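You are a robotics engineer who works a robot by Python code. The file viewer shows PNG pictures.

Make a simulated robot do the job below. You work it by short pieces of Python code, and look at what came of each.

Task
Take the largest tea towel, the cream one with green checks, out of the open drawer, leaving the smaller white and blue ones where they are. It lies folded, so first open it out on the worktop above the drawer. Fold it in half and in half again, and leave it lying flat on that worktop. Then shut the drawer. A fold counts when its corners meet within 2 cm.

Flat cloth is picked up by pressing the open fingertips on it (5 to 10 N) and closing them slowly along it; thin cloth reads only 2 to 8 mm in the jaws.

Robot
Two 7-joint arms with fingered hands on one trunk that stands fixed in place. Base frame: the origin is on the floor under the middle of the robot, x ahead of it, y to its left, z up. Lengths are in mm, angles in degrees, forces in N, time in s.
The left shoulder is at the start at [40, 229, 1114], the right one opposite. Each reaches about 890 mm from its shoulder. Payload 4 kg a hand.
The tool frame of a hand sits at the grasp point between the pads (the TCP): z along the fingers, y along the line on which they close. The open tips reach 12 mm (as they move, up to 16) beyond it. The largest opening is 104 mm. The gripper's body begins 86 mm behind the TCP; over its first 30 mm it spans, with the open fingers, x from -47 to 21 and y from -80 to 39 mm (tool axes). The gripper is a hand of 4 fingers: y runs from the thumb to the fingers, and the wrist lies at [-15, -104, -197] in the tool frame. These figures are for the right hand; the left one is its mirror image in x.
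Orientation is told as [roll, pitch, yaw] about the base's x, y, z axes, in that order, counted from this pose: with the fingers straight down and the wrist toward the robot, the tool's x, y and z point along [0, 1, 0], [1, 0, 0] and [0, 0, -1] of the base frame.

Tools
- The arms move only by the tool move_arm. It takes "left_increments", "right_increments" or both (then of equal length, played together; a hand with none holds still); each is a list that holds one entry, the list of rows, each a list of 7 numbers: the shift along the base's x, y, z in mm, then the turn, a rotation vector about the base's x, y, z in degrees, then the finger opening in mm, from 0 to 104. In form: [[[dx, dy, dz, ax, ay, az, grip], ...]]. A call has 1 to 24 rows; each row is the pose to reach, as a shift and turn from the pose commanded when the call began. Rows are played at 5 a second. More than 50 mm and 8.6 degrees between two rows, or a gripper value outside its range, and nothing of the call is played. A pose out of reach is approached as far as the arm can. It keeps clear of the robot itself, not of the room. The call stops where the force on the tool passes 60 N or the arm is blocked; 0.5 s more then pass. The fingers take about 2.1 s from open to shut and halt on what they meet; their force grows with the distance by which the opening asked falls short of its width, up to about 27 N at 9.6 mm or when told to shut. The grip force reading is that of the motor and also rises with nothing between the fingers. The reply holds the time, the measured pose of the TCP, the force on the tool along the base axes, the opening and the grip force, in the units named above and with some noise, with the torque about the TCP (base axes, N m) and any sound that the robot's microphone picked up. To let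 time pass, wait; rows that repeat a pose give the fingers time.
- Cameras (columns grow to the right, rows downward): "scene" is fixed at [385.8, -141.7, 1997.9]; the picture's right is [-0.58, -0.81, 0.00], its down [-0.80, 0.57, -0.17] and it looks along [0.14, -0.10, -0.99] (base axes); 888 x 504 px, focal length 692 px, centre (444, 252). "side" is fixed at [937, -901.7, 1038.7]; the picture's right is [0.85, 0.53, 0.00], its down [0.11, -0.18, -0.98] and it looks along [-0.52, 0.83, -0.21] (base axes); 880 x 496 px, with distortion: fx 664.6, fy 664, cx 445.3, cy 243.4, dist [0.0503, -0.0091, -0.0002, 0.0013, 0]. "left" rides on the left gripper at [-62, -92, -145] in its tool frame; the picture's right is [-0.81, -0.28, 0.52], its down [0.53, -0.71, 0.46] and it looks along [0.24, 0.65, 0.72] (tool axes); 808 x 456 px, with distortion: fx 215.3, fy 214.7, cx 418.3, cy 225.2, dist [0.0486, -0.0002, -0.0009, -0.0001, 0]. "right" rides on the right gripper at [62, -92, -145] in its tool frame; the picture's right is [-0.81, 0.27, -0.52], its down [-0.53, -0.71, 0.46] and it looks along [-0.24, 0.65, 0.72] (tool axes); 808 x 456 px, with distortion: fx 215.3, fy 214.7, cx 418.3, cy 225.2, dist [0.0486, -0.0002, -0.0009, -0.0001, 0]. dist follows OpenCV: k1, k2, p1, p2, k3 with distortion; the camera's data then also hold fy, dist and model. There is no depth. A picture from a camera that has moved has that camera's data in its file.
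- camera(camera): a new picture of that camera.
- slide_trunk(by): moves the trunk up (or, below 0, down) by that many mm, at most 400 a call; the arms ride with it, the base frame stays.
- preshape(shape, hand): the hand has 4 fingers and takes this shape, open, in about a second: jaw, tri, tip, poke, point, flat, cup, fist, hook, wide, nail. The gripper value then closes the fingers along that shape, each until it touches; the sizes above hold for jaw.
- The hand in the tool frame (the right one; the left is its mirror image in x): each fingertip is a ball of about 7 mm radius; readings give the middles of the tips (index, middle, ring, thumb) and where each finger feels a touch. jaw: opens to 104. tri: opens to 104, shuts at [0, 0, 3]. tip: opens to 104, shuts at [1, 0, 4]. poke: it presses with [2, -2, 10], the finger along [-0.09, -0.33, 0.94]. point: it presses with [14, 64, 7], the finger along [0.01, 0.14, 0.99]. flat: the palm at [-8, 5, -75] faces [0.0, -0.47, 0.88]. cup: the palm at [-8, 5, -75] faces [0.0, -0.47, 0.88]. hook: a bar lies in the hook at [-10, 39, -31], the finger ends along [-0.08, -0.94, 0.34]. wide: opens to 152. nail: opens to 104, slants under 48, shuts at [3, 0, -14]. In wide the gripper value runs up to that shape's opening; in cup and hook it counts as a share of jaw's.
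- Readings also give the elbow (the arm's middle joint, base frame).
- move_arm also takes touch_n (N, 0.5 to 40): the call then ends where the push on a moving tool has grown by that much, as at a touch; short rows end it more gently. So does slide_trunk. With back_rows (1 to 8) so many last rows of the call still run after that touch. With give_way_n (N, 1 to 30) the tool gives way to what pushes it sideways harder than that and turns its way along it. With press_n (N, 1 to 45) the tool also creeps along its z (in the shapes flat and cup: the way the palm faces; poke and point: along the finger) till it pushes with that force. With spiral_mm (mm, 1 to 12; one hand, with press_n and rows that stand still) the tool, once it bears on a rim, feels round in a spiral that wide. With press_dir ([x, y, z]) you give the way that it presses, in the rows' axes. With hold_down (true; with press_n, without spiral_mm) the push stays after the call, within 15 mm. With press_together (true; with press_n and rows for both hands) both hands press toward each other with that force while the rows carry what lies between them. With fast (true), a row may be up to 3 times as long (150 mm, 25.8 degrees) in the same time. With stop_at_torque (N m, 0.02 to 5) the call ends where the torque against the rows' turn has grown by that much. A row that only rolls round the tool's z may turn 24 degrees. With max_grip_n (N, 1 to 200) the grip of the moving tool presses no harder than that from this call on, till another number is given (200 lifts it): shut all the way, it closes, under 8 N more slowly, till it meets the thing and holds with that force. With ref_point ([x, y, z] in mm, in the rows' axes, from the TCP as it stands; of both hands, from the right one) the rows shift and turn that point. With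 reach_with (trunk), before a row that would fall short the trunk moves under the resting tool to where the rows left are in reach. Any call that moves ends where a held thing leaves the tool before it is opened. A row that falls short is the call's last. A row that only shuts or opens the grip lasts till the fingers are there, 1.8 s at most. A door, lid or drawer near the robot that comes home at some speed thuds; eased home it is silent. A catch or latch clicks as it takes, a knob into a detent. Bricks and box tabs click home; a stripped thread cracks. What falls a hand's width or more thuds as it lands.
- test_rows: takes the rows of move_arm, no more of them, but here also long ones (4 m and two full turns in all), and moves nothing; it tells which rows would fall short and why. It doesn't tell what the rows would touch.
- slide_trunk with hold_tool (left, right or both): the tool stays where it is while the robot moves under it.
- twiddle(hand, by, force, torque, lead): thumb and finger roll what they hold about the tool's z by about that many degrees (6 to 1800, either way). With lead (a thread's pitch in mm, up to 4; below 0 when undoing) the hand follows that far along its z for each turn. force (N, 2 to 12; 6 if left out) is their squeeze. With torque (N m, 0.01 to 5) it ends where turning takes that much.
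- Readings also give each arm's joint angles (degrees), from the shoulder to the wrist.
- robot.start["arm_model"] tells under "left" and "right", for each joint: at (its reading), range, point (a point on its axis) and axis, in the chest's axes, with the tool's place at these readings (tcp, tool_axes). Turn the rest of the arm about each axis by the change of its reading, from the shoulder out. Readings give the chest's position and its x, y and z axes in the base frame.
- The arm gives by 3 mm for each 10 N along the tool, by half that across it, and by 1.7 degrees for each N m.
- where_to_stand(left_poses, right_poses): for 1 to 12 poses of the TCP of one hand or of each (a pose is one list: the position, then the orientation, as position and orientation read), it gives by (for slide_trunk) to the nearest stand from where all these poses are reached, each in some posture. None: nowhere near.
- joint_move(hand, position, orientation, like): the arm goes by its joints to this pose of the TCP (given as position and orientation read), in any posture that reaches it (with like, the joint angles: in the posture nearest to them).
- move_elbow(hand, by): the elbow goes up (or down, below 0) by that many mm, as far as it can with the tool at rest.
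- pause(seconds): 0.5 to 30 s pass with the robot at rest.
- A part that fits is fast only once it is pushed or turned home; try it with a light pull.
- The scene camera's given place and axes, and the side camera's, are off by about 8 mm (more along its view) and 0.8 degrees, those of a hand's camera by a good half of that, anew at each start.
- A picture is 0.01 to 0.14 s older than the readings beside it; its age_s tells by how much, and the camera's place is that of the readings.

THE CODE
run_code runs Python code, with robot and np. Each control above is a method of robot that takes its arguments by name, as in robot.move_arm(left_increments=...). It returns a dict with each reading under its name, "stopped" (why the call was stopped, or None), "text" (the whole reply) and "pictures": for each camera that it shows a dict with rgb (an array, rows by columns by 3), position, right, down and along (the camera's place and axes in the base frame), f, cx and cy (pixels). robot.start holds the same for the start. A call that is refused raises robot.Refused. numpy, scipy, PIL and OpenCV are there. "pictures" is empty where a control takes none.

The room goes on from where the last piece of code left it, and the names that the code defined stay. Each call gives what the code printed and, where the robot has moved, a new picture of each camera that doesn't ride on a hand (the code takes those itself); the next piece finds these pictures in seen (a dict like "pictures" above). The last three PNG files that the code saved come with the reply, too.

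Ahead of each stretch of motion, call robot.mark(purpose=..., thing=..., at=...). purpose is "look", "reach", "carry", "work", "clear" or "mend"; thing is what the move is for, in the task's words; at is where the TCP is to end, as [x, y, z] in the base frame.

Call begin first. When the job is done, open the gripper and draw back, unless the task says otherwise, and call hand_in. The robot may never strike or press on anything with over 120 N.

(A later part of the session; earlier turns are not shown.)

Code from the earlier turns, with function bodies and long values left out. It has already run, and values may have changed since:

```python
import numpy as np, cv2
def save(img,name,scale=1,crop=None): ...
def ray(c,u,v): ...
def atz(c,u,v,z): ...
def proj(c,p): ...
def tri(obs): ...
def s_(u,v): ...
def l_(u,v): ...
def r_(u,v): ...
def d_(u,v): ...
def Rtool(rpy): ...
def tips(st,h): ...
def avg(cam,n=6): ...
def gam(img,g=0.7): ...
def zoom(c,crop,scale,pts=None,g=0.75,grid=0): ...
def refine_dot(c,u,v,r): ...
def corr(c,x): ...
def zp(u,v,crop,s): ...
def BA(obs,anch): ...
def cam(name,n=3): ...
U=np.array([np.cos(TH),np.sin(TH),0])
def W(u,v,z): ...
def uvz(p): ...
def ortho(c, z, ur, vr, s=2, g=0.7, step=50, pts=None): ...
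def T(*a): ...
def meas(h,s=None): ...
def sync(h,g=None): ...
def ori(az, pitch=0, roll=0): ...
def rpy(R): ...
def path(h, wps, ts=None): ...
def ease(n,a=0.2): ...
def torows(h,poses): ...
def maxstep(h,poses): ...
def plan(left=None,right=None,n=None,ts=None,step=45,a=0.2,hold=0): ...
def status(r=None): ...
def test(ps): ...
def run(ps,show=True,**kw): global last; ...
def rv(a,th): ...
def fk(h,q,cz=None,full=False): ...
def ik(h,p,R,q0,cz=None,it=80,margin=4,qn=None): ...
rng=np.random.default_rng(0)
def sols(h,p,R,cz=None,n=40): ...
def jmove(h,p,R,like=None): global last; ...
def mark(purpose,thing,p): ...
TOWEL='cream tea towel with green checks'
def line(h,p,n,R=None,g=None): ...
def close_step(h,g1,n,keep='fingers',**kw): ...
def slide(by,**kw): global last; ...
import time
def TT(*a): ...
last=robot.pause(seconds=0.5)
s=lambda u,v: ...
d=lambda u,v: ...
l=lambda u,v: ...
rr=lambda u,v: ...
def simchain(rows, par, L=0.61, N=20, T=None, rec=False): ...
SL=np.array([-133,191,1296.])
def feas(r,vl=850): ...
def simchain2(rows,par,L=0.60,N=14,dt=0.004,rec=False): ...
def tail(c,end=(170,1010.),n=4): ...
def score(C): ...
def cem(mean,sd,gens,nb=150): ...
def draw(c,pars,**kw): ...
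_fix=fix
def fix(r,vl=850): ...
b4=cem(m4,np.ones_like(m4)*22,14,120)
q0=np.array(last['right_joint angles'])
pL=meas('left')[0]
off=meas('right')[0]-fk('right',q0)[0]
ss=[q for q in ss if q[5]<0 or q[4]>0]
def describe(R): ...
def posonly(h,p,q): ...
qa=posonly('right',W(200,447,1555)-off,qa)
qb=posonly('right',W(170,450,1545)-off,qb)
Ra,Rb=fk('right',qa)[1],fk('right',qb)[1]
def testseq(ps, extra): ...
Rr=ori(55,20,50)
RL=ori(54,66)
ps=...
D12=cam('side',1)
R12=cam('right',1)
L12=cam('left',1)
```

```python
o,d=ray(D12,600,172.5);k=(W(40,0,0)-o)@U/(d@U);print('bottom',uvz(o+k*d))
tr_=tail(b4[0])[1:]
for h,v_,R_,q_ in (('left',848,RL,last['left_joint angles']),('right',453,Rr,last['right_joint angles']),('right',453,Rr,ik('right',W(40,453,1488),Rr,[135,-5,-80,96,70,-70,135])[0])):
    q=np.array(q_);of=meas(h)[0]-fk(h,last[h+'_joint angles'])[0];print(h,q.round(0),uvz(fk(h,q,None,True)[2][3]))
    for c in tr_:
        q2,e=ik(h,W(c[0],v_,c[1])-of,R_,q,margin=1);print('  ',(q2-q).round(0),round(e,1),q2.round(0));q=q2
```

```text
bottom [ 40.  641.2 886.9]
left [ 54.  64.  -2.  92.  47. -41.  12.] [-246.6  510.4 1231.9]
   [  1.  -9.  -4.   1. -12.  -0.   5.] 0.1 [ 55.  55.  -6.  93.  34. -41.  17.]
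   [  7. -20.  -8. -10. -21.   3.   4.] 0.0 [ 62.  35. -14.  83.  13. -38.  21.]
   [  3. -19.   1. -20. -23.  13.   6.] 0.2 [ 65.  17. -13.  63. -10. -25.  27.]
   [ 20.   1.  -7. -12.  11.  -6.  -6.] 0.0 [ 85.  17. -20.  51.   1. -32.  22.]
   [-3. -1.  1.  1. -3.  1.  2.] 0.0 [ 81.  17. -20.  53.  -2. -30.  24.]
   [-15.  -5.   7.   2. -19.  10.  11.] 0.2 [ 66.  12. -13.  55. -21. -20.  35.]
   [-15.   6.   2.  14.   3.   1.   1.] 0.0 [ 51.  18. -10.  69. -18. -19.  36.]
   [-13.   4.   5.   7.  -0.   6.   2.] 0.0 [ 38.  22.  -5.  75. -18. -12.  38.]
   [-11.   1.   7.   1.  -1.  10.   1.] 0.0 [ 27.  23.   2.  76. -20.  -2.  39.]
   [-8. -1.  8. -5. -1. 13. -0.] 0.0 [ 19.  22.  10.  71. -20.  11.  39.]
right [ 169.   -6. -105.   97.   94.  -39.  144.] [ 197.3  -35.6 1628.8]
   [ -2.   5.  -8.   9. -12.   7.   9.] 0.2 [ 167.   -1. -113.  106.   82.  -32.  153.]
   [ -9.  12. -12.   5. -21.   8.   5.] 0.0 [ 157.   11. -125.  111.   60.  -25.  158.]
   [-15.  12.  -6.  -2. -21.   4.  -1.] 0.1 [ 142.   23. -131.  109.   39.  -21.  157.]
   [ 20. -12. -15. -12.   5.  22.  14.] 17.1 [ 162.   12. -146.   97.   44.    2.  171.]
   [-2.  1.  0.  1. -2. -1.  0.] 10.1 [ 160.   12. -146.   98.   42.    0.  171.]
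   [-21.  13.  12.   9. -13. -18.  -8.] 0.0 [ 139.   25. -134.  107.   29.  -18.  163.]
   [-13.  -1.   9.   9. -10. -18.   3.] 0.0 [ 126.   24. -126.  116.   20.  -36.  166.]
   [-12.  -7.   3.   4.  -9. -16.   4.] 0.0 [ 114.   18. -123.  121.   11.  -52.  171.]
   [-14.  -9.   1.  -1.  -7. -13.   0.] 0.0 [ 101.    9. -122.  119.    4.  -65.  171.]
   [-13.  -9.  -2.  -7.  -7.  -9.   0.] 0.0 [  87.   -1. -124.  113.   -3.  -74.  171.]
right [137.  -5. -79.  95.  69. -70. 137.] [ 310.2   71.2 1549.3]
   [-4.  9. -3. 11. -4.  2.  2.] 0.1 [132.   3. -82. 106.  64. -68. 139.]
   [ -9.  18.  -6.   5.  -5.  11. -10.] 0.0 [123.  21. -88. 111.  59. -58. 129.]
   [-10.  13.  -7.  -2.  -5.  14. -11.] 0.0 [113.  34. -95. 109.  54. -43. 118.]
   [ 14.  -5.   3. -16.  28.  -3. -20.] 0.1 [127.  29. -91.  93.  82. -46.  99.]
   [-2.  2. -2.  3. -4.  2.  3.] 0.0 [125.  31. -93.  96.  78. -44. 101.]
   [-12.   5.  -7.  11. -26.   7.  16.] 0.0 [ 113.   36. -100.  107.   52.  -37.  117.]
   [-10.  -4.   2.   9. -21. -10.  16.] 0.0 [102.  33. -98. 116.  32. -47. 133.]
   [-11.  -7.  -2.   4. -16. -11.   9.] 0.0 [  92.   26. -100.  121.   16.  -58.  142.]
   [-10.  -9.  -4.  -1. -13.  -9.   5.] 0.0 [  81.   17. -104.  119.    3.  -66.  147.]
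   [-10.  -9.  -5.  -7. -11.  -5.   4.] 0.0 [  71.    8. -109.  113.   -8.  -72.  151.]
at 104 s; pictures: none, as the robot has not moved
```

```python
last=robot.move_elbow(hand='right',by=-90);status()
c=b4[0].copy();c[:,1]+=0
tr_=tail(c,(240,1130.),2)[1:];print(tr_.round(0).tolist())
toss={'left':[(W(c[0],848,c[1]),RL,0) for c in tr_],'right':[(W(c[0],453,c[1]),Rr,0) for c in tr_]}
print([maxstep(h,p) for h,p in toss.items()])
t=robot.test_rows(**{h+'_increments':[torows(h,p)] for h,p in toss.items()});print(t['text'])
if t['text'].startswith('every row') and last['right_joint angles'][0]<150:
    mark('work','open out the tea towel',(240,848,1130))
    t0_=last['time_s'];r=run(toss,fast=True);print(r['time_s']-t0_, r['text'][-200:])
    time.sleep(0.7)
    S13=cam('scene',1);D13=cam('side',1)
    save(ortho(S13,862,(0,900),(350,1000),1.5),'a.png');save(zoom(D13,(480,0,880,330),3,g=0.6),'b.png')
```

```text
t 105.5 chest z 1296.8
left uvz [  37.2  845.2 1486.7] rpy [0.6, -66.0, 8.9] F [ 0.6 -0.7  0. ] w 4.3 gf 26.9 elbow [-252.1  509.6 1231.7] q [53.9, 63.8, -1.7, 91.9, 46.9, -40.9, 12.2]
right uvz [  41.7  453.7 1488.1] rpy [51.8, -12.6, -5.6] F [-0.5  0.8 -0.1] w 0.9 gf 26.9 elbow [ 305.1   73.5 1550.3] q [136.1, -6.1, -75.5, 96.5, 67.4, -74.4, 137.5]
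[[110.0, 1450.0], [253.0, 1414.0], [384.0, 1345.0], [383.0, 1491.0], [392.0, 1463.0], [419.0, 1320.0], [329.0, 1225.0], [240.0, 1130.0]]
[(np.float64(148.0), np.float64(1.6857172295009096e-14)), (np.float64(148.0), np.float64(1.834696595781542e-14))]
every row is in reach
left fingertips at the last pose, as now bent (base frame): [[774.0, 426.0, 1137.0], [772.0, 443.0, 1138.0], [763.0, 458.0, 1134.0], [764.0, 433.0, 1130.0]]
right fingertips at the last pose, as now bent (base frame): [[501.0, 159.0, 1136.0], [495.0, 145.0, 1121.0], [497.0, 135.0, 1109.0], [495.0, 150.0, 1130.0]]
t 109.2 chest z 1294.5
left uvz [ 238.6  848.2 1131.1] rpy [0.2, -66.1, 9.0] F [-0.2 -0.4  0.4] w 3.7 gf 26.7 elbow [-101.9  421.5 1041.9] q [30.8, 24.6, 0.2, 78.0, -9.4, -7.1, 30.5]
right uvz [ 242.4  453.8 1128.7] rpy [52.1, -12.7, -5.7] F [0.5 0.2 0.1] w 0.9 gf 27.1 elbow [ 485.1   40.9 1247.8] q [82.8, 19.1, -97.2, 120.6, 8.9, -65.9, 140.8]
3.700000000000003 tool's z of: [100.0, -350.0]
trunk travel left (down, up): [-502.0, 5.0]
chest position: [17.7, -0.5, 1294.5]
chest axes: [[0.9999, 0.0001, -0.0132], [-0.0001, 1.0, 0.0007], [0.0132, -0.0007, 0.9999]]
at 110 s; pictures: scene, side, a.png, b.png
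```

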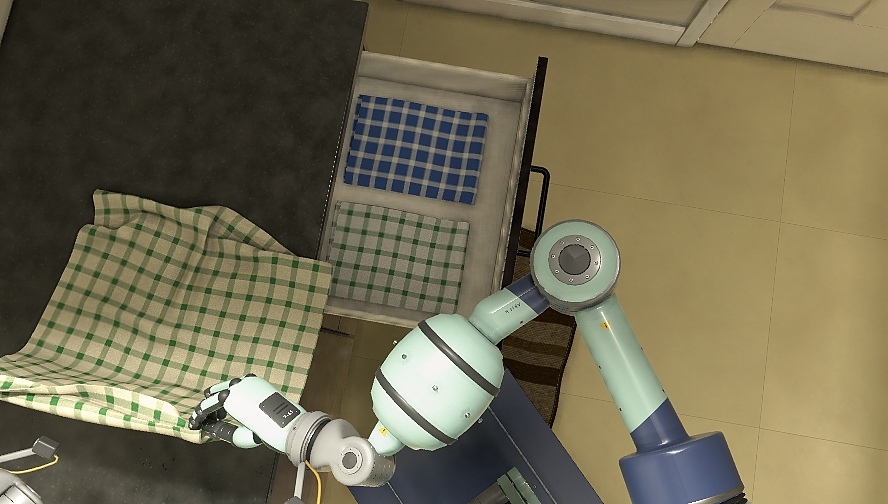

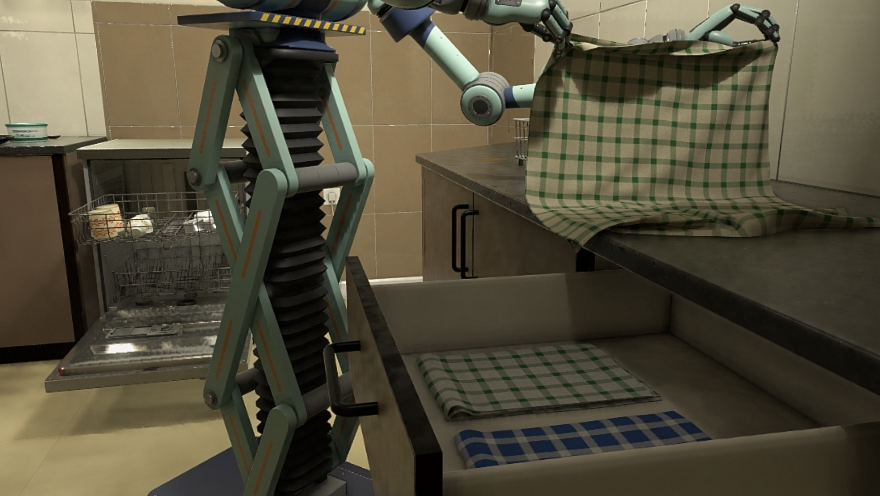

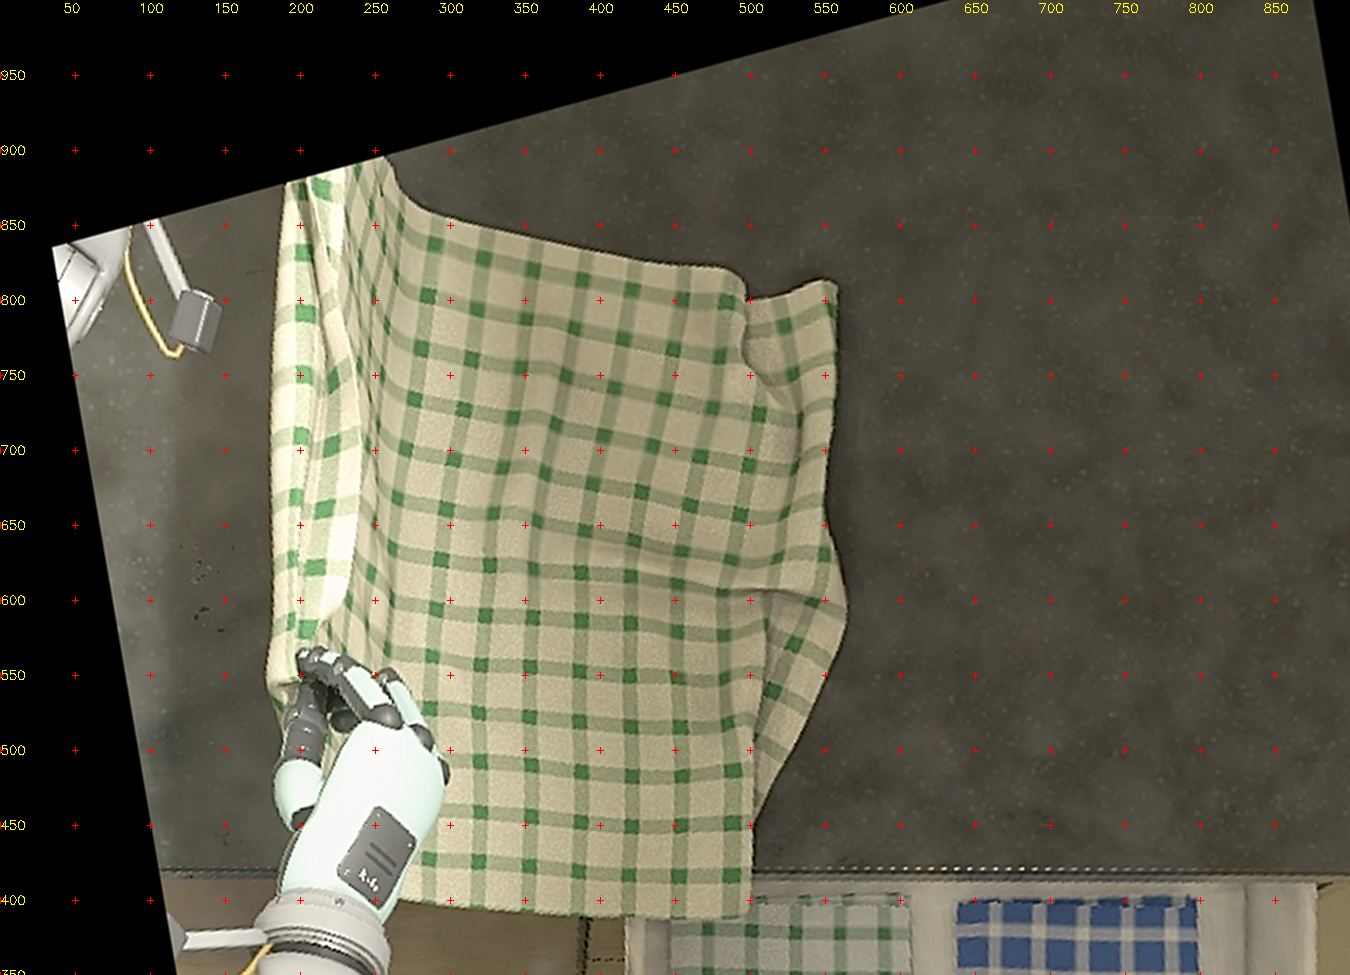

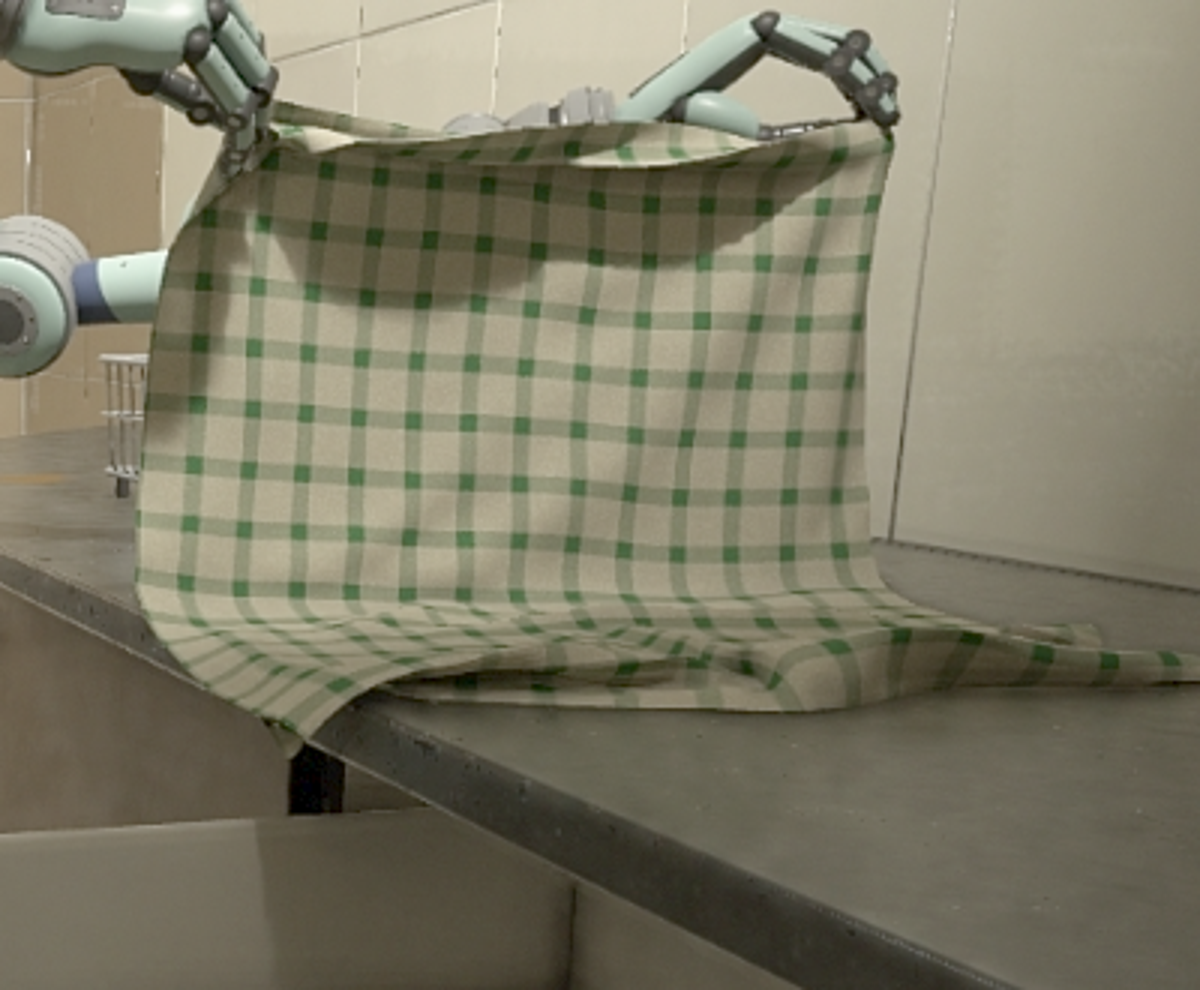

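```python
src=open(__file__).read() if False else None
import inspect
def simchain3(rows,par,L=0.605,N=16,dt=0.003,rec=False,Textra=0.5):
    # par: quad drag, lin damping, mu, filter omega, bending length (m), time stretch
    B,K,_=rows.shape;l=L/N;T=(K-1)*0.2*par[:,5].max()+Textra;bi=np.arange(B)
    X=np.tile(rows[:,0,0],(N+1,1));Zz=rows[:,0,1][None]-np.arange(N+1)[:,None]*l
    VX=np.zeros_like(X);VZ=np.zeros_like(X);hp=rows[:,0].copy();hv=np.zeros((B,2));om=par[:,3:4];out=[];rack=np.zeros(B)
    w=np.ones(N+1);w[0]=0;w[-1]=2;kb=9.81*par[:,4]**3/l**4
    for s in range(int(T/dt)):
        t=s*dt/0.2/par[:,5];i=np.minimum(t.astype(int),K-2);f=np.minimum(t-i,1)[:,None];tg=rows[bi,i]*(1-f)+rows[bi,i+1]*f
        hv+=dt*(om**2*(tg-hp)-2*om*hv);hp+=dt*hv
        tx=np.gradient(X,axis=0);tz=np.gradient(Zz,axis=0);n_=np.hypot(tx,tz)+1e-9;nx=tz/n_;nz=-tx/n_
        vn=VX*nx+VZ*nz;q=par[:,0]*abs(vn)*vn
        ax=-q*nx-par[:,1]*VX;az=-q*nz-par[:,1]*VZ-9.81
        for A_,P_,V_ in ((ax,X,VX),(az,Zz,VZ)):
            Q=P_+0.01*V_;c=(Q[:-2]-2*Q[1:-1]+Q[2:])*kb;A_[:-2]-=c;A_[1:-1]+=2*c;A_[2:]-=c
        PX=X+dt*(VX+dt*ax);PZ=Zz+dt*(VZ+dt*az);PX[0]=hp[:,0];PZ[0]=hp[:,1];pen=np.zeros_like(X)
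        for it in range(6):
            for o in (0,1):
                dx=PX[o+1::2]-PX[o:-1:2];dz=PZ[o+1::2]-PZ[o:-1:2];e=1-l/np.hypot(dx,dz);wa=w[o:-1:2,None];wb=w[o+1::2,None];e=e/(wa+wb)*1.3
                PX[o:-1:2]+=dx*e*wa;PZ[o:-1:2]+=dz*e*wa;PX[o+1::2]-=dx*e*wb;PZ[o+1::2]-=dz*e*wb
            dp=np.maximum(0.861-PZ,0);PZ+=dp;pen+=dp
        dx=PX-X;PX-=np.sign(dx)*np.minimum(abs(dx),par[:,2]*pen)
        VX=(PX-X)/dt;VZ=(PZ-Zz)/dt;X=PX;Zz=PZ
        rack=np.maximum(rack,np.minimum(-0.0-X,1.01-Zz).max(0))
        if rec and s%33==0: out.append((X.copy(),Zz.copy()))
    return X,Zz,rack,out
done=np.vstack([[40,1488],tr_])/1000
import itertools
PP=np.array([[q,l_,mu,om,cb,ts] for (q,l_) in ((0,1.2),(2,0.7),(4,0.2),(7,0),(0,2.2)) for mu in (0.35,0.7) for om in (8,16) for cb in (0.02,0.04) for ts in (1,1.15,1.4)])
X,Zz,rack,_=simchain3(np.repeat(done[None],len(PP),0),PP)
for p_,a_,b_ in zip(PP,X[-1],X.max(0)):
    if 0.49<b_<0.58: print(p_,int(a_*1000),int(b_*1000))
print(np.percentile(X.max(0),[0,25,50,75,100]))
```

```text
[0.   1.2  0.35 8.   0.02 1.4 ] 517 517
[0.   1.2  0.35 8.   0.04 1.  ] 477 553
[0.   1.2  0.35 8.   0.04 1.4 ] 523 523
[ 0.    1.2   0.35 16.    0.02  1.4 ] 506 506
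[ 0.    1.2   0.35 16.    0.04  1.4 ] 542 542
[0.   1.2  0.7  8.   0.02 1.  ] 540 578
[0.   1.2  0.7  8.   0.02 1.4 ] 502 502
[0.   1.2  0.7  8.   0.04 1.  ] 477 553
[0.   1.2  0.7  8.   0.04 1.15] 478 553
[0.   1.2  0.7  8.   0.04 1.4 ] 506 506
[ 0.    1.2   0.7  16.    0.02  1.4 ] 493 493
[ 0.    1.2   0.7  16.    0.04  1.4 ] 535 535
[2.   0.7  0.35 8.   0.02 1.  ] 494 569
[2.   0.7  0.35 8.   0.02 1.15] 573 573
[2.   0.7  0.35 8.   0.02 1.4 ] 517 517
[2.   0.7  0.35 8.   0.04 1.  ] 424 538
[2.   0.7  0.35 8.   0.04 1.15] 456 531
[2.   0.7  0.35 8.   0.04 1.4 ] 522 522
[ 2.    0.7   0.35 16.    0.02  1.4 ] 510 510
[ 2.    0.7   0.35 16.    0.04  1.4 ] 541 541
[2.   0.7  0.7  8.   0.02 1.  ] 482 557
[2.   0.7  0.7  8.   0.02 1.15] 486 523
[2.   0.7  0.7  8.   0.02 1.4 ] 497 497
[2.   0.7  0.7  8.   0.04 1.  ] 426 539
[2.   0.7  0.7  8.   0.04 1.15] 441 555
[2.   0.7  0.7  8.   0.04 1.4 ] 448 523
[ 2.    0.7   0.7  16.    0.02  1.4 ] 498 498
[ 2.    0.7   0.7  16.    0.04  1.4 ] 533 533
[4.   0.2  0.35 8.   0.02 1.  ] 466 541
[4.   0.2  0.35 8.   0.02 1.15] 470 546
[4.   0.2  0.35 8.   0.02 1.4 ] 515 515
[4.   0.2  0.35 8.   0.04 1.  ] 401 514
[4.   0.2  0.35 8.   0.04 1.15] 431 544
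[4.   0.2  0.35 8.   0.04 1.4 ] 519 519
[ 4.    0.2   0.35 16.    0.02  1.4 ] 511 511
[ 4.    0.2   0.35 16.    0.04  1.4 ] 541 541
[4.   0.2  0.7  8.   0.02 1.  ] 446 521
[4.   0.2  0.7  8.   0.02 1.15] 456 532
[4.   0.2  0.7  8.   0.04 1.  ] 397 548
[4.   0.2  0.7  8.   0.04 1.15] 420 533
[4.   0.2  0.7  8.   0.04 1.4 ] 436 511
[ 4.    0.2   0.7  16.    0.02  1.  ] 560 560
[ 4.    0.2   0.7  16.    0.02  1.15] 576 576
[ 4.    0.2   0.7  16.    0.02  1.4 ] 498 498
[ 4.    0.2   0.7  16.    0.04  1.  ] 557 557
[ 4.    0.2   0.7  16.    0.04  1.4 ] 529 529
[7.   0.   0.35 8.   0.02 1.  ] 393 506
[7.   0.   0.35 8.   0.02 1.15] 431 506
[7.   0.   0.35 8.   0.04 1.  ] 342 493
[7.   0.   0.35 8.   0.04 1.15] 364 516
[7.   0.   0.35 8.   0.04 1.4 ] 407 520
[ 7.    0.    0.35 16.    0.02  1.  ] 453 528
[ 7.    0.    0.35 16.    0.02  1.15] 540 540
[ 7.    0.    0.35 16.    0.02  1.4 ] 505 505
[ 7.    0.    0.35 16.    0.04  1.  ] 431 544
[ 7.    0.    0.35 16.    0.04  1.15] 553 553
[ 7.    0.    0.35 16.    0.04  1.4 ] 529 529
[7.   0.   0.7  8.   0.02 1.  ] 380 493
[7.   0.   0.7  8.   0.04 1.  ] 347 498
[7.   0.   0.7  8.   0.04 1.15] 375 527
[7.   0.   0.7  8.   0.04 1.4 ] 412 526
[ 7.    0.    0.7  16.    0.02  1.  ] 445 521
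[ 7.    0.    0.7  16.    0.02  1.15] 508 546
[ 7.    0.    0.7  16.    0.04  1.  ] 432 545
[ 7.    0.    0.7  16.    0.04  1.15] 500 537
[ 7.    0.    0.7  16.    0.04  1.4 ] 507 507
[0.   2.2  0.35 8.   0.02 1.  ] 481 557
[0.   2.2  0.35 8.   0.02 1.15] 487 525
[0.   2.2  0.35 8.   0.02 1.4 ] 495 495
[0.   2.2  0.35 8.   0.04 1.  ] 411 525
[0.   2.2  0.35 8.   0.04 1.15] 428 542
[0.   2.2  0.35 8.   0.04 1.4 ] 413 526
[ 0.    2.2   0.35 16.    0.02  1.4 ] 496 496
[ 0.    2.2   0.35 16.    0.04  1.4 ] 534 534
[0.   2.2  0.7  8.   0.02 1.  ] 462 538
[0.   2.2  0.7  8.   0.02 1.15] 456 532
[0.   2.2  0.7  8.   0.04 1.  ] 409 523
[0.   2.2  0.7  8.   0.04 1.15] 415 529
[0.   2.2  0.7  8.   0.04 1.4 ] 415 528
[ 0.    2.2   0.7  16.    0.02  1.4 ] 477 515
[ 0.    2.2   0.7  16.    0.04  1.4 ] 515 515
[0.46257763 0.51705127 0.538105   0.59043684 0.6679463 ]
at 110 s; pictures: none, as the robot has not moved
```

```python
status()
c1=cam('scene',3); c2=cam('side',3)
save(c1['rgb'],'a_scene.png'); save(c2['rgb'],'a_side.png')
import inspect
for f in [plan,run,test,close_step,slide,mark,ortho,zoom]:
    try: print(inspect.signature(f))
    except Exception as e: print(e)
```

```text
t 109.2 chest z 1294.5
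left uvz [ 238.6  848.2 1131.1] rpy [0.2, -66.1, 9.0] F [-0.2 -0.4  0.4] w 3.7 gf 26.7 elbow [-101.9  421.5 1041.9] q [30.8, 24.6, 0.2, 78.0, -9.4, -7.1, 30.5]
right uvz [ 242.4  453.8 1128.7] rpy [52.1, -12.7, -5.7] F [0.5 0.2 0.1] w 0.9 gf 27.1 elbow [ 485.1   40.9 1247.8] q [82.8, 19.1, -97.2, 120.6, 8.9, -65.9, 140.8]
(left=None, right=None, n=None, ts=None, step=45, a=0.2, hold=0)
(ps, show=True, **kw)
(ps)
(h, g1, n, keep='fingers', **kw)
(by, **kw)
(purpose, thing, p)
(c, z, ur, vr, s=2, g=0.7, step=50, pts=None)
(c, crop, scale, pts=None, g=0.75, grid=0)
at 110 s; pictures: a_scene.png, a_side.png
```

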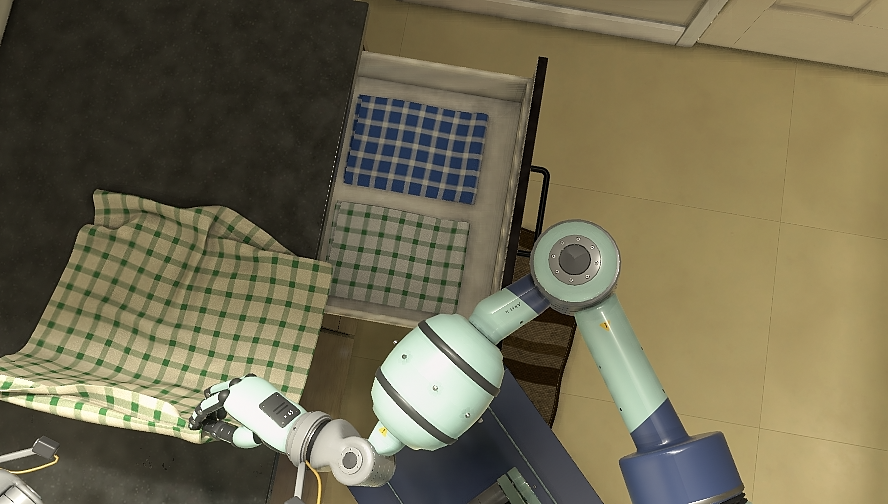

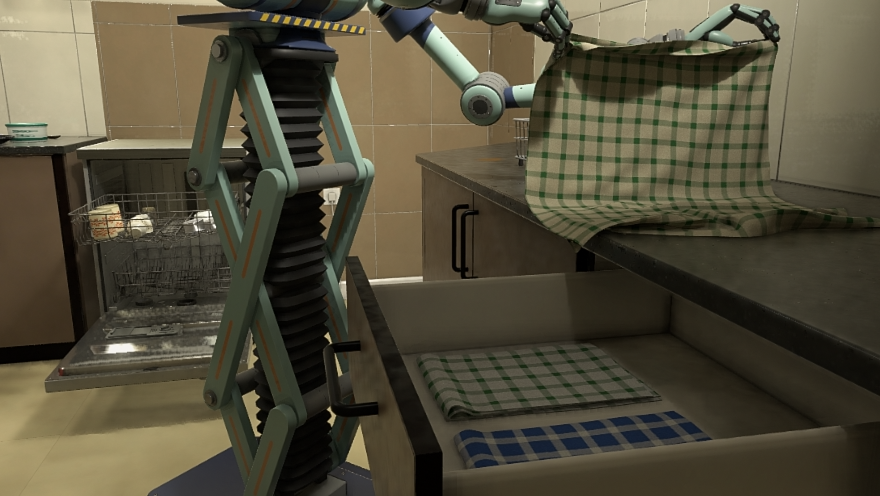

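```python
import os; print(os.cpu_count())
o=ortho(c1,862,(50,800),(300,950),1.3); save(o,'a_o.png')
```

```text
2
at 110 s; pictures: a_o.png
```

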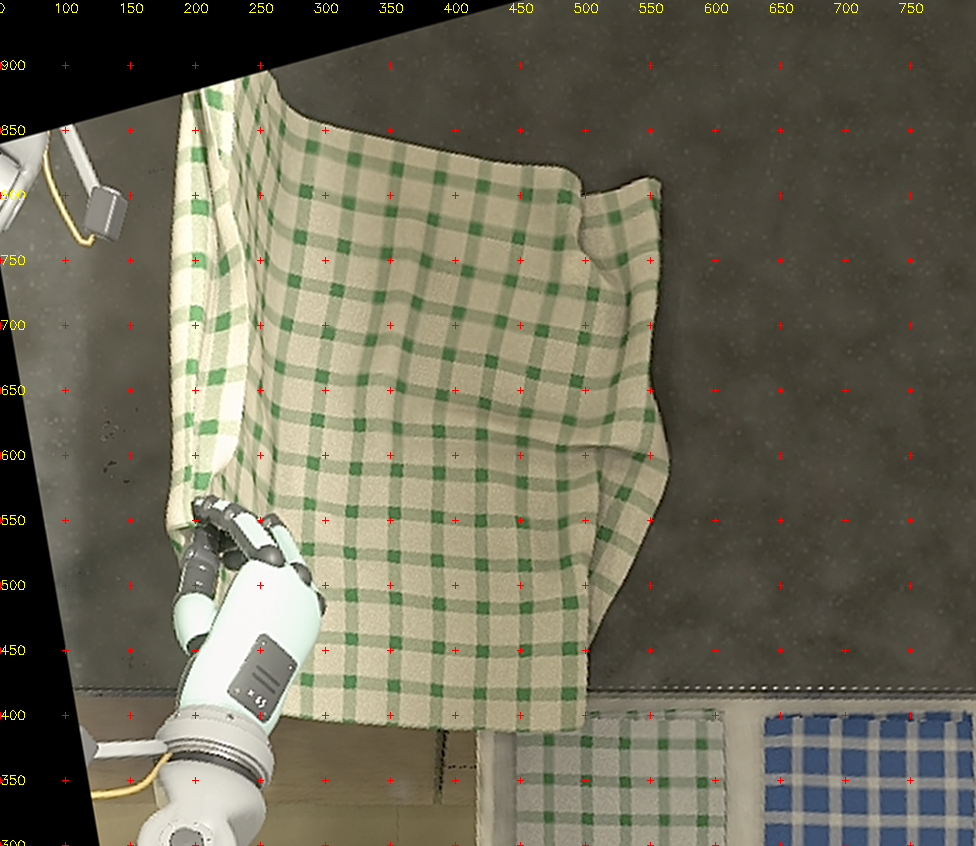

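```python
T1=np.array([[40,1488],[110,1450],[253,1414],[384,1345],[383,1491],[392,1463],[419,1320],[329,1225],[240,1130]],float)
t0=time.time()
nb=1500
PP=np.c_[rng.uniform(0,1,nb)**2*10,rng.uniform(0,1,nb)**2*3,rng.uniform(.3,.8,nb),rng.uniform(7.5,16,nb),rng.uniform(.015,.04,nb),rng.uniform(1,1.12,nb)]
X,Zz,rack,_=simchain3(np.repeat(T1[None],nb,0)/1000,PP)
tip=X[-1]*1000;mx=X.max(0)*1000
ok=(mx>515)&(mx<570)&(tip>430)&(tip<560)
print(time.time()-t0,ok.sum())
print(np.percentile(PP[ok],[5,25,50,75,95],axis=0).round(3))
print(np.c_[PP[ok],tip[ok],mx[ok]][:25].round(2))
POST=PP[ok]
```

```text
11.672856330871582 275
[[2.0200e-01 1.3000e-02 3.1800e-01 7.6920e+00 1.6000e-02 1.0050e+00]
 [1.9980e+00 2.8600e-01 4.1200e-01 9.1610e+00 2.1000e-02 1.0300e+00]
 [3.3940e+00 8.1800e-01 5.5800e-01 1.1510e+01 2.7000e-02 1.0660e+00]
 [5.2000e+00 1.6990e+00 6.8500e-01 1.3922e+01 3.4000e-02 1.0970e+00]
 [6.6400e+00 2.5760e+00 7.8000e-01 1.5572e+01 3.9000e-02 1.1130e+00]]
[[5.8800e+00 6.7000e-01 3.7000e-01 1.2440e+01 2.0000e-02 1.1000e+00
  4.6451e+02 5.4013e+02]
 [2.8700e+00 4.0000e-02 6.9000e-01 9.2100e+00 4.0000e-02 1.0700e+00
  4.8620e+02 5.6185e+02]
 [5.6300e+00 1.4000e-01 3.6000e-01 1.0430e+01 2.0000e-02 1.0100e+00
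  4.5581e+02 5.3143e+02]
 [0.0000e+00 1.9800e+00 4.3000e-01 7.5200e+00 2.0000e-02 1.0800e+00
  4.7551e+02 5.5113e+02]
 [5.4900e+00 4.0000e-02 6.5000e-01 1.5170e+01 3.0000e-02 1.0400e+00
  5.2389e+02 5.6170e+02]
 [3.4800e+00 9.7000e-01 6.1000e-01 9.2600e+00 2.0000e-02 1.0900e+00
  4.5212e+02 5.2774e+02]
 [2.3200e+00 1.1200e+00 4.4000e-01 9.1200e+00 2.0000e-02 1.0400e+00
  4.7688e+02 5.5250e+02]
 [5.0000e-01 1.9800e+00 6.1000e-01 8.5400e+00 4.0000e-02 1.0100e+00
  4.3193e+02 5.4537e+02]
 [5.5400e+00 2.0000e-02 5.2000e-01 1.2260e+01 2.0000e-02 1.1200e+00
  5.2121e+02 5.2121e+02]
 [2.5900e+00 1.7800e+00 6.7000e-01 1.5790e+01 3.0000e-02 1.0900e+00
  5.5269e+02 5.5269e+02]
 [1.2200e+00 1.0100e+00 3.5000e-01 7.5600e+00 2.0000e-02 1.0600e+00
  4.9087e+02 5.6649e+02]
 [3.8300e+00 4.8000e-01 3.9000e-01 9.5400e+00 2.0000e-02 1.0600e+00
  4.7378e+02 5.4940e+02]
 [1.8800e+00 5.0000e-02 7.5000e-01 8.0800e+00 4.0000e-02 1.0600e+00
  4.7906e+02 5.5468e+02]
 [4.9600e+00 3.6000e-01 4.8000e-01 9.9100e+00 2.0000e-02 1.0900e+00
  4.5410e+02 5.2972e+02]
 [1.7300e+00 1.9200e+00 5.8000e-01 9.4700e+00 2.0000e-02 1.0200e+00
  4.6046e+02 5.3608e+02]
 [4.8500e+00 1.0000e+00 3.2000e-01 1.2410e+01 2.0000e-02 1.1100e+00
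  5.4042e+02 5.4042e+02]
 [1.6400e+00 1.7200e+00 6.3000e-01 1.0140e+01 3.0000e-02 1.1000e+00
  4.6226e+02 5.3791e+02]
 [5.8600e+00 3.1000e-01 4.2000e-01 1.2660e+01 4.0000e-02 1.1000e+00
  4.8218e+02 5.5782e+02]
 [2.8500e+00 1.9600e+00 5.7000e-01 1.5100e+01 3.0000e-02 1.1000e+00
  5.3606e+02 5.3606e+02]
 [1.5100e+00 1.1400e+00 4.9000e-01 9.1000e+00 2.0000e-02 1.0000e+00
  5.1075e+02 5.4852e+02]
 [1.5400e+00 8.8000e-01 3.1000e-01 7.5700e+00 2.0000e-02 1.1000e+00
  4.8256e+02 5.5819e+02]
 [1.8000e-01 1.9800e+00 7.5000e-01 8.9300e+00 3.0000e-02 1.0600e+00
  4.5614e+02 5.6957e+02]
 [7.5000e-01 2.0600e+00 3.5000e-01 9.2700e+00 3.0000e-02 1.1000e+00
  4.7001e+02 5.4563e+02]
 [5.1800e+00 5.5000e-01 6.8000e-01 1.3940e+01 2.0000e-02 1.0000e+00
  4.6179e+02 5.3740e+02]
 [3.2900e+00 3.7000e-01 4.2000e-01 8.8400e+00 3.0000e-02 1.0700e+00
  4.6961e+02 5.4524e+02]]
at 110 s; pictures: none, as the robot has not moved
```

```python
np.set_printoptions(suppress=True,linewidth=160)
print(SL)
ENS=np.array([[5.5,.3,.5,12,.025,1.03],[2.5,.5,.5,8.5,.03,1.05],[0.3,2.0,.5,8,.025,1.06],[2.6,1.8,.6,15,.03,1.1],[1.5,1.1,.5,9,.02,1.0]])
def fix2(r,vl=850):
    r=r.copy();r[0,1]=max(r[0,1],1485)
    q=r[0]-SL[[0,2]];m=np.sqrt(860**2-(vl-SL[1])**2)
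    if np.linalg.norm(q)>m: r[0,0]=SL[0]+np.sqrt(max(m*m-q[1]**2,0))
    return _fix(r,vl)
def score2(C,E):
    R_=np.repeat(np.array([tail(c,end=(150,1000.),n=3) for c in C]),len(E),0)/1000;P_=np.tile(E,(len(C),1))
    X,Zz,rack,_=simchain3(R_,P_,N=12,dt=0.005,Textra=0.25)
    return [a.reshape(len(C),-1)*1000 for a in (X[-1],X.max(0),rack)]
def cem2(mean,sd,gens,E,nb=120):
    t0=time.time();K=len(mean)
    Ls=np.linalg.cholesky(np.exp(-0.5*((np.arange(K)[:,None]-np.arange(K)[None])/1.2)**2)+0.1*np.eye(K))
    for g in range(gens):
        C=[fix2(mean+sd*(Ls@rng.standard_normal(mean.shape))*(k>0)) for k in range(nb)]
        tip,mx,rk=score2(C,E);tp=np.minimum(tip,670)
        sc=tp.mean(1)+tp.min(1)-0.7*(mx-tip).mean(1)-5*rk.mean(1)-2*rk.max(1);o=np.argsort(-sc)[:14]
        mean=np.array(C)[o].mean(0);sd=0.4*np.array(C)[o].std(0)+0.62*sd
    print(tip[o[0]].round(0),mx[o[0]].round(0),rk[o[0]].round(0),round(time.time()-t0),C[o[0]].round(0).tolist())
    return C[o[0]],mean,sd
m0=np.array([[380,1490],[250,1500],[110,1520],[60,1540],[130,1520],[260,1490],[385,1470],[400,1470],[405,1450],[400,1330],[340,1200]],float)
bA,mA,sA=cem2(m0,np.full(m0.shape,40.),22,ENS)
```

```text
[-133.  191. 1296.]
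[577. 605. 577. 577. 629.] [577. 605. 577. 577. 629.] [0. 0. 0. 0. 0.] 66 [[362.0, 1508.0], [330.0, 1402.0], [212.0, 1423.0], [103.0, 1500.0], [172.0, 1500.0], [289.0, 1409.0], [416.0, 1332.0], [391.0, 1471.0], [381.0, 1493.0], [398.0, 1346.0], [382.0, 1199.0]]
at 110 s; pictures: none, as the robot has not moved
```

```python
bA,mA,sA=cem2(mA,sA*1.3+6,22,ENS)
m1=np.array([[35,1490],[110,1450],[253,1414],[384,1345],[383,1491],[392,1500],[410,1400],[380,1260],[300,1150]],float)
bB,mB,sB=cem2(m1,np.full(m1.shape,35.),18,ENS)
```

```text
[579. 609. 578. 579. 630.] [579. 609. 578. 579. 630.] [0. 0. 0. 0. 0.] 79 [[369.0, 1498.0], [343.0, 1364.0], [201.0, 1383.0], [102.0, 1466.0], [168.0, 1487.0], [296.0, 1413.0], [418.0, 1331.0], [392.0, 1468.0], [382.0, 1496.0], [405.0, 1351.0], [354.0, 1212.0]]
[572. 601. 582. 569. 615.] [572. 601. 582. 569. 615.] [0. 0. 0. 0. 0.] 44 [[50.0, 1517.0], [130.0, 1434.0], [270.0, 1386.0], [411.0, 1340.0], [391.0, 1472.0], [382.0, 1496.0], [411.0, 1351.0], [371.0, 1209.0], [277.0, 1095.0]]
at 110 s; pictures: none, as the robot has not moved
```

```python
ENS2=np.vstack([ENS,[[6.5,.1,.5,15,.03,1.0],[3,.3,.5,8,.03,1.15]]])
bB,mB,sB=cem2(mB,sB*1.2+6,16,ENS2)
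def evalc(c,P,end=(150,1000.)):
    X,Zz,rack,_=simchain3(np.repeat(tail(c,end=end,n=3)[None],len(P),0)/1000,P)
    tip=X[-1]*1000;mx=X.max(0)*1000
    print('tip',np.percentile(tip,[1,10,50,90,99]).round(0),'tuck>10:',((mx-tip)>10).mean().round(2),'max',np.percentile(mx,[1,50,99]).round(0))
    return tip,mx
evalc(bB,POST);evalc(fix2(mB),POST);evalc(bA,POST);
```

```text
[581. 609. 579. 571. 601. 576. 571.] [581. 609. 579. 571. 601. 576. 571.] [0. 0. 0. 0. 0. 0. 0.] 61 [[56.0, 1504.0], [143.0, 1424.0], [282.0, 1382.0], [419.0, 1326.0], [391.0, 1470.0], [382.0, 1497.0], [401.0, 1352.0], [363.0, 1209.0], [269.0, 1104.0]]
tip [498. 534. 569. 603. 631.] tuck>10: 0.04 max [511. 569. 631.]
tip [495. 536. 569. 607. 634.] tuck>10: 0.04 max [517. 570. 634.]
tip [505. 548. 581. 614. 636.] tuck>10: 0.02 max [527. 581. 636.]
at 110 s; pictures: none, as the robot has not moved
```

```python
ps=plan(left=[((215,848,1340),None,0),((130,848,1460),None,0),((56,848,1504),None,0)],right=[((215,453,1340),None,0),((130,453,1460),None,0),((56,453,1504),None,0)],n=14)
test(ps)
```

```text
14 rows: every row is in reach
left fingertips at the last pose, as now bent (base frame): [[643.0, 557.0, 1511.0], [641.0, 573.0, 1512.0], [632.0, 588.0, 1507.0], [634.0, 564.0, 1504.0]]
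right fingertips at the last pose, as now bent (base frame): [[370.0, 289.0, 1510.0], [365.0, 275.0, 1495.0], [367.0, 265.0, 1483.0], [364.0, 279.0, 1504.0]]
at 110 s; pictures: scene, side
```

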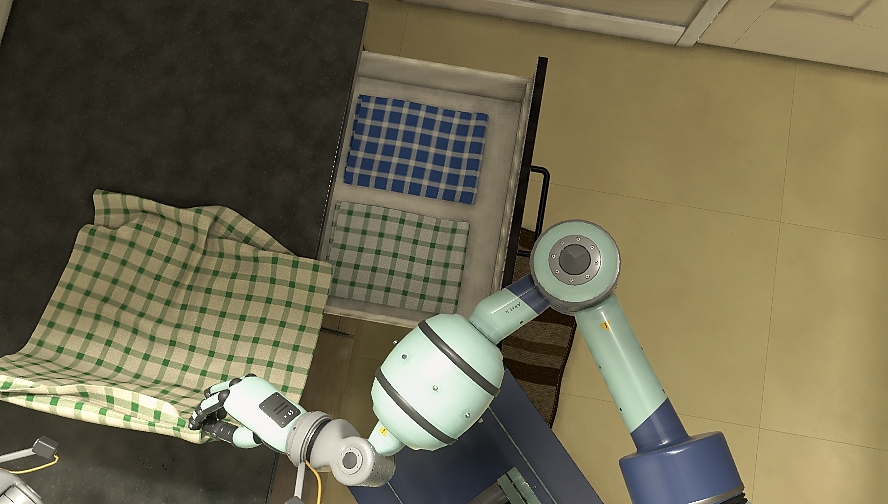

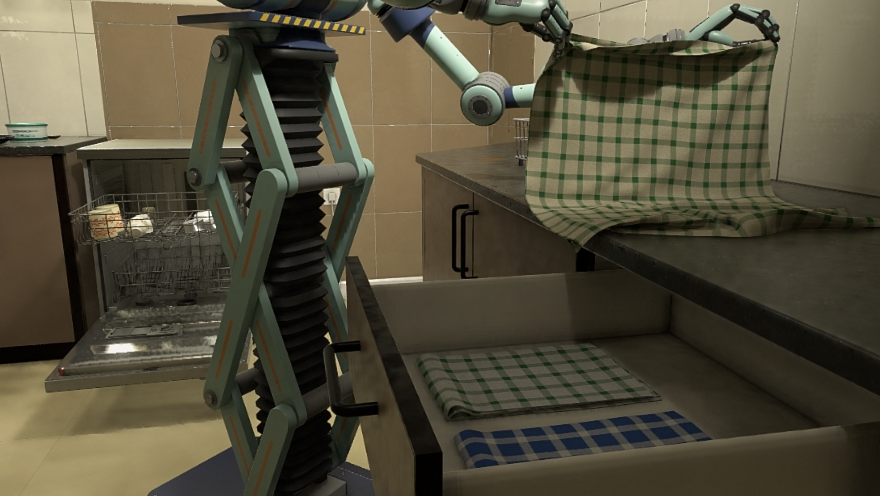

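```python
P2=POST[:120].copy()
for st in (1.0,1.15,1.3):
    P2[:,5]=st;print(st);evalc(bA,P2);evalc(bB,P2)
print(bA.round(0).tolist())
```

```text
1.0
tip [481. 525. 591. 631. 650.] tuck>10: 0.09 max [515. 591. 650.]
tip [487. 526. 586. 618. 642.] tuck>10: 0.09 max [518. 586. 642.]
1.15
tip [528. 542. 561. 577. 591.] tuck>10: 0.0 max [528. 561. 591.]
tip [508. 529. 550. 572. 591.] tuck>10: 0.0 max [508. 550. 591.]
1.3
tip [420. 499. 512. 522. 527.] tuck>10: 0.0 max [420. 512. 527.]
tip [469. 491. 510. 525. 535.] tuck>10: 0.0 max [469. 510. 535.]
[[369.0, 1498.0], [343.0, 1364.0], [201.0, 1383.0], [102.0, 1466.0], [168.0, 1487.0], [296.0, 1413.0], [418.0, 1331.0], [392.0, 1468.0], [382.0, 1496.0], [405.0, 1351.0], [354.0, 1212.0]]
at 110 s; pictures: none, as the robot has not moved
```

```python
mark('mend',TOWEL,(56,848,1504))
r=run(ps)
c1=cam('scene',1); c2=cam('side',1); cl=cam('left',1); cr=cam('right',1)
save(np.vstack([cl['rgb'],cr['rgb']]),'a_h.png')
```

```text
t 114.3 chest z 1296.2
left uvz [  55.9  844.9 1504.3] rpy [0.5, -66.1, 8.9] F [ 0.7  0.4 -0.9] w 3.7 gf 26.8 elbow [-257.4  509.5 1263.9] q [64.0, 67.6, -16.1, 90.2, 45.2, -38.2, 20.0]
right uvz [  58.1  453.1 1504. ] rpy [51.9, -12.6, -5.6] F [-0.5 -0.5 -0.1] w 0.9 gf 27.5 elbow [ 314.5   67.8 1544.8] q [135.5, -4.2, -74.1, 95.3, 68.3, -74.4, 133.9]
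at 115 s; pictures: scene, side, a_h.png
```

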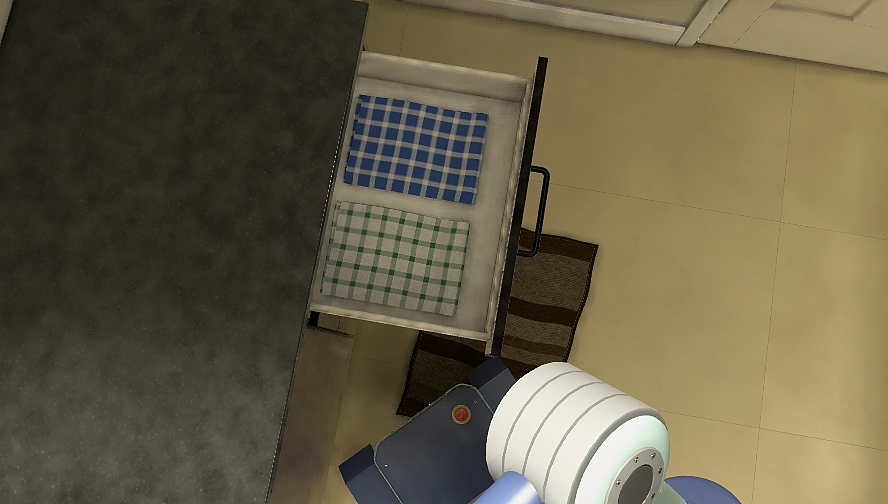

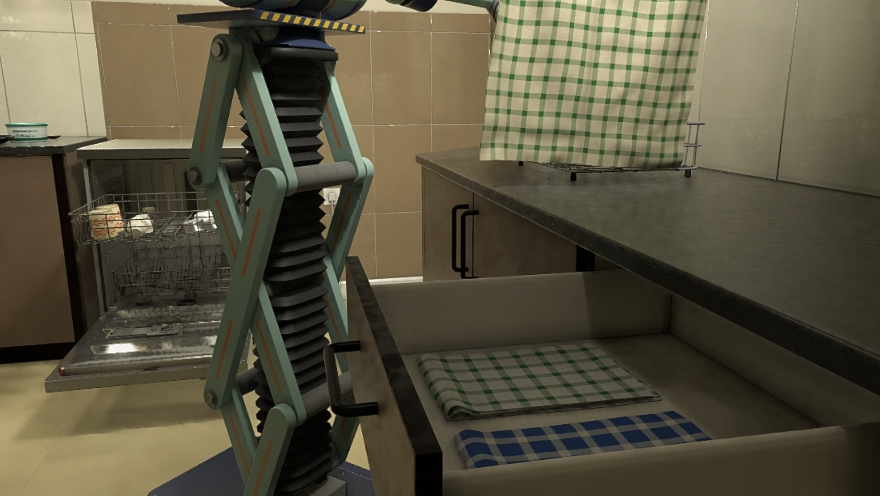

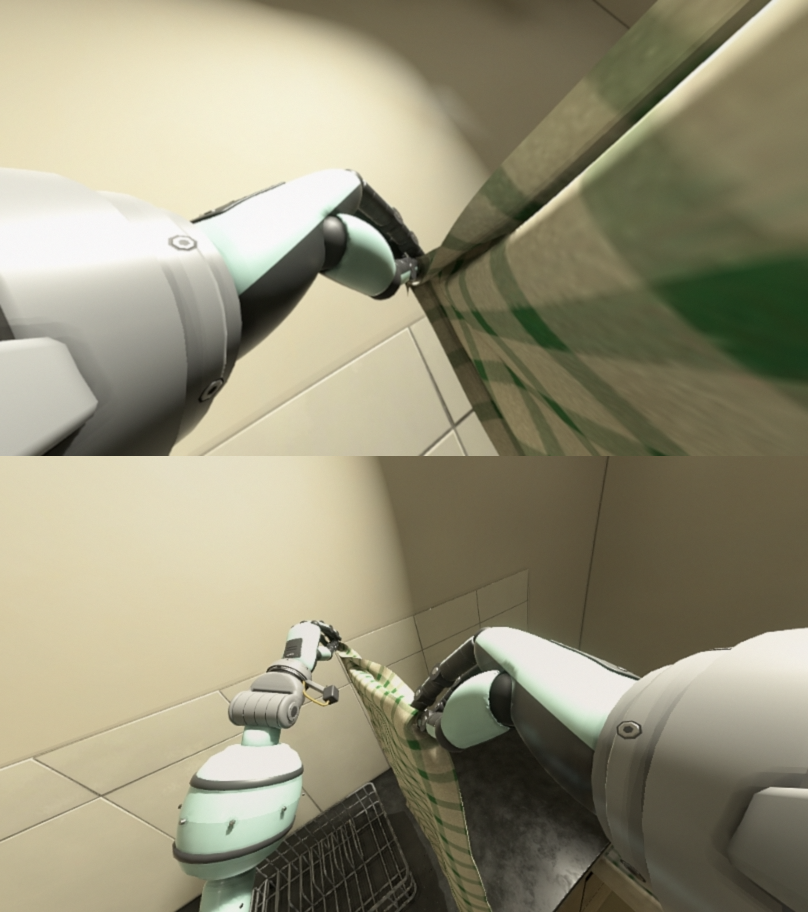

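```python
T2=np.vstack([bB[1:].round(0),[[225,1075]]])
psT={'left':[(W(u,848,z),RL,0) for u,z in T2],'right':[(W(u+ (8 if i>=2 and i<=6 else 0),453,z),Rr,0) for i,(u,z) in enumerate(T2)]}
print(maxstep('left',psT['left']),maxstep('right',psT['right']))
test(psT)
```

```text
(np.float64(148.00337833982033), np.float64(1.2507370533979341e-14)) (np.float64(155.43809056984713), np.float64(9.469224153839554e-15))
9 rows: every row is in reach
left fingertips at the last pose, as now bent (base frame): [[763.0, 438.0, 1082.0], [761.0, 454.0, 1083.0], [752.0, 469.0, 1078.0], [753.0, 445.0, 1075.0]]
right fingertips at the last pose, as now bent (base frame): [[490.0, 170.0, 1081.0], [485.0, 156.0, 1066.0], [487.0, 145.0, 1054.0], [484.0, 160.0, 1075.0]]
at 117 s; pictures: scene, side
```

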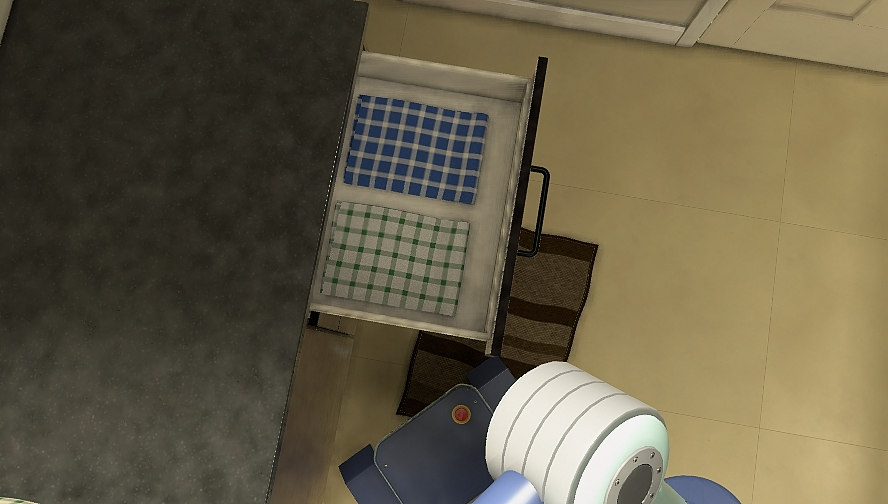

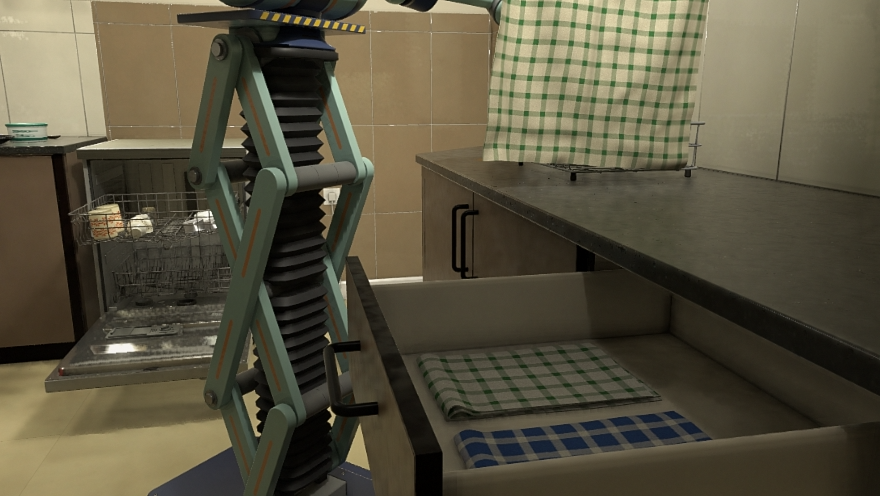

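```python
fr=[]
for i in range(22):
    r=robot.camera(camera='side');fr.append((r.get('time_s'),r['pictures']['side'].get('age_s'),r['pictures']['side']['rgb']))
print(list(r.keys()))
for t,a,im in fr:
    g=im.astype(float)
    row=g[140:156].mean(0);s=row[:,0]+row[:,1]-2*row[:,2]
    lum=row.sum(1)
    d=np.gradient(lum[470:500]);k=np.argmax(d)
    w=d[k-2:k+3];print(t,a,round(470+k+(w*np.arange(-2,3)).sum()/w.sum(),2))
```

```text
['stopped', 'text', 'taken', 'pictures']
None 0.094 497.12
None 0.094 497.13
None 0.094 497.13
None 0.094 497.13
None 0.094 497.14
None 0.094 497.12
None 0.094 497.11
None 0.094 497.11
None 0.094 497.1
None 0.094 497.11
None 0.094 497.1
None 0.094 497.11
None 0.094 497.13
None 0.094 497.14
None 0.094 497.13
None 0.094 497.13
None 0.094 497.1
None 0.094 497.1
None 0.094 497.12
None 0.094 497.15
None 0.094 497.12
None 0.094 497.12
at 117 s; pictures: none, as the robot has not moved
```

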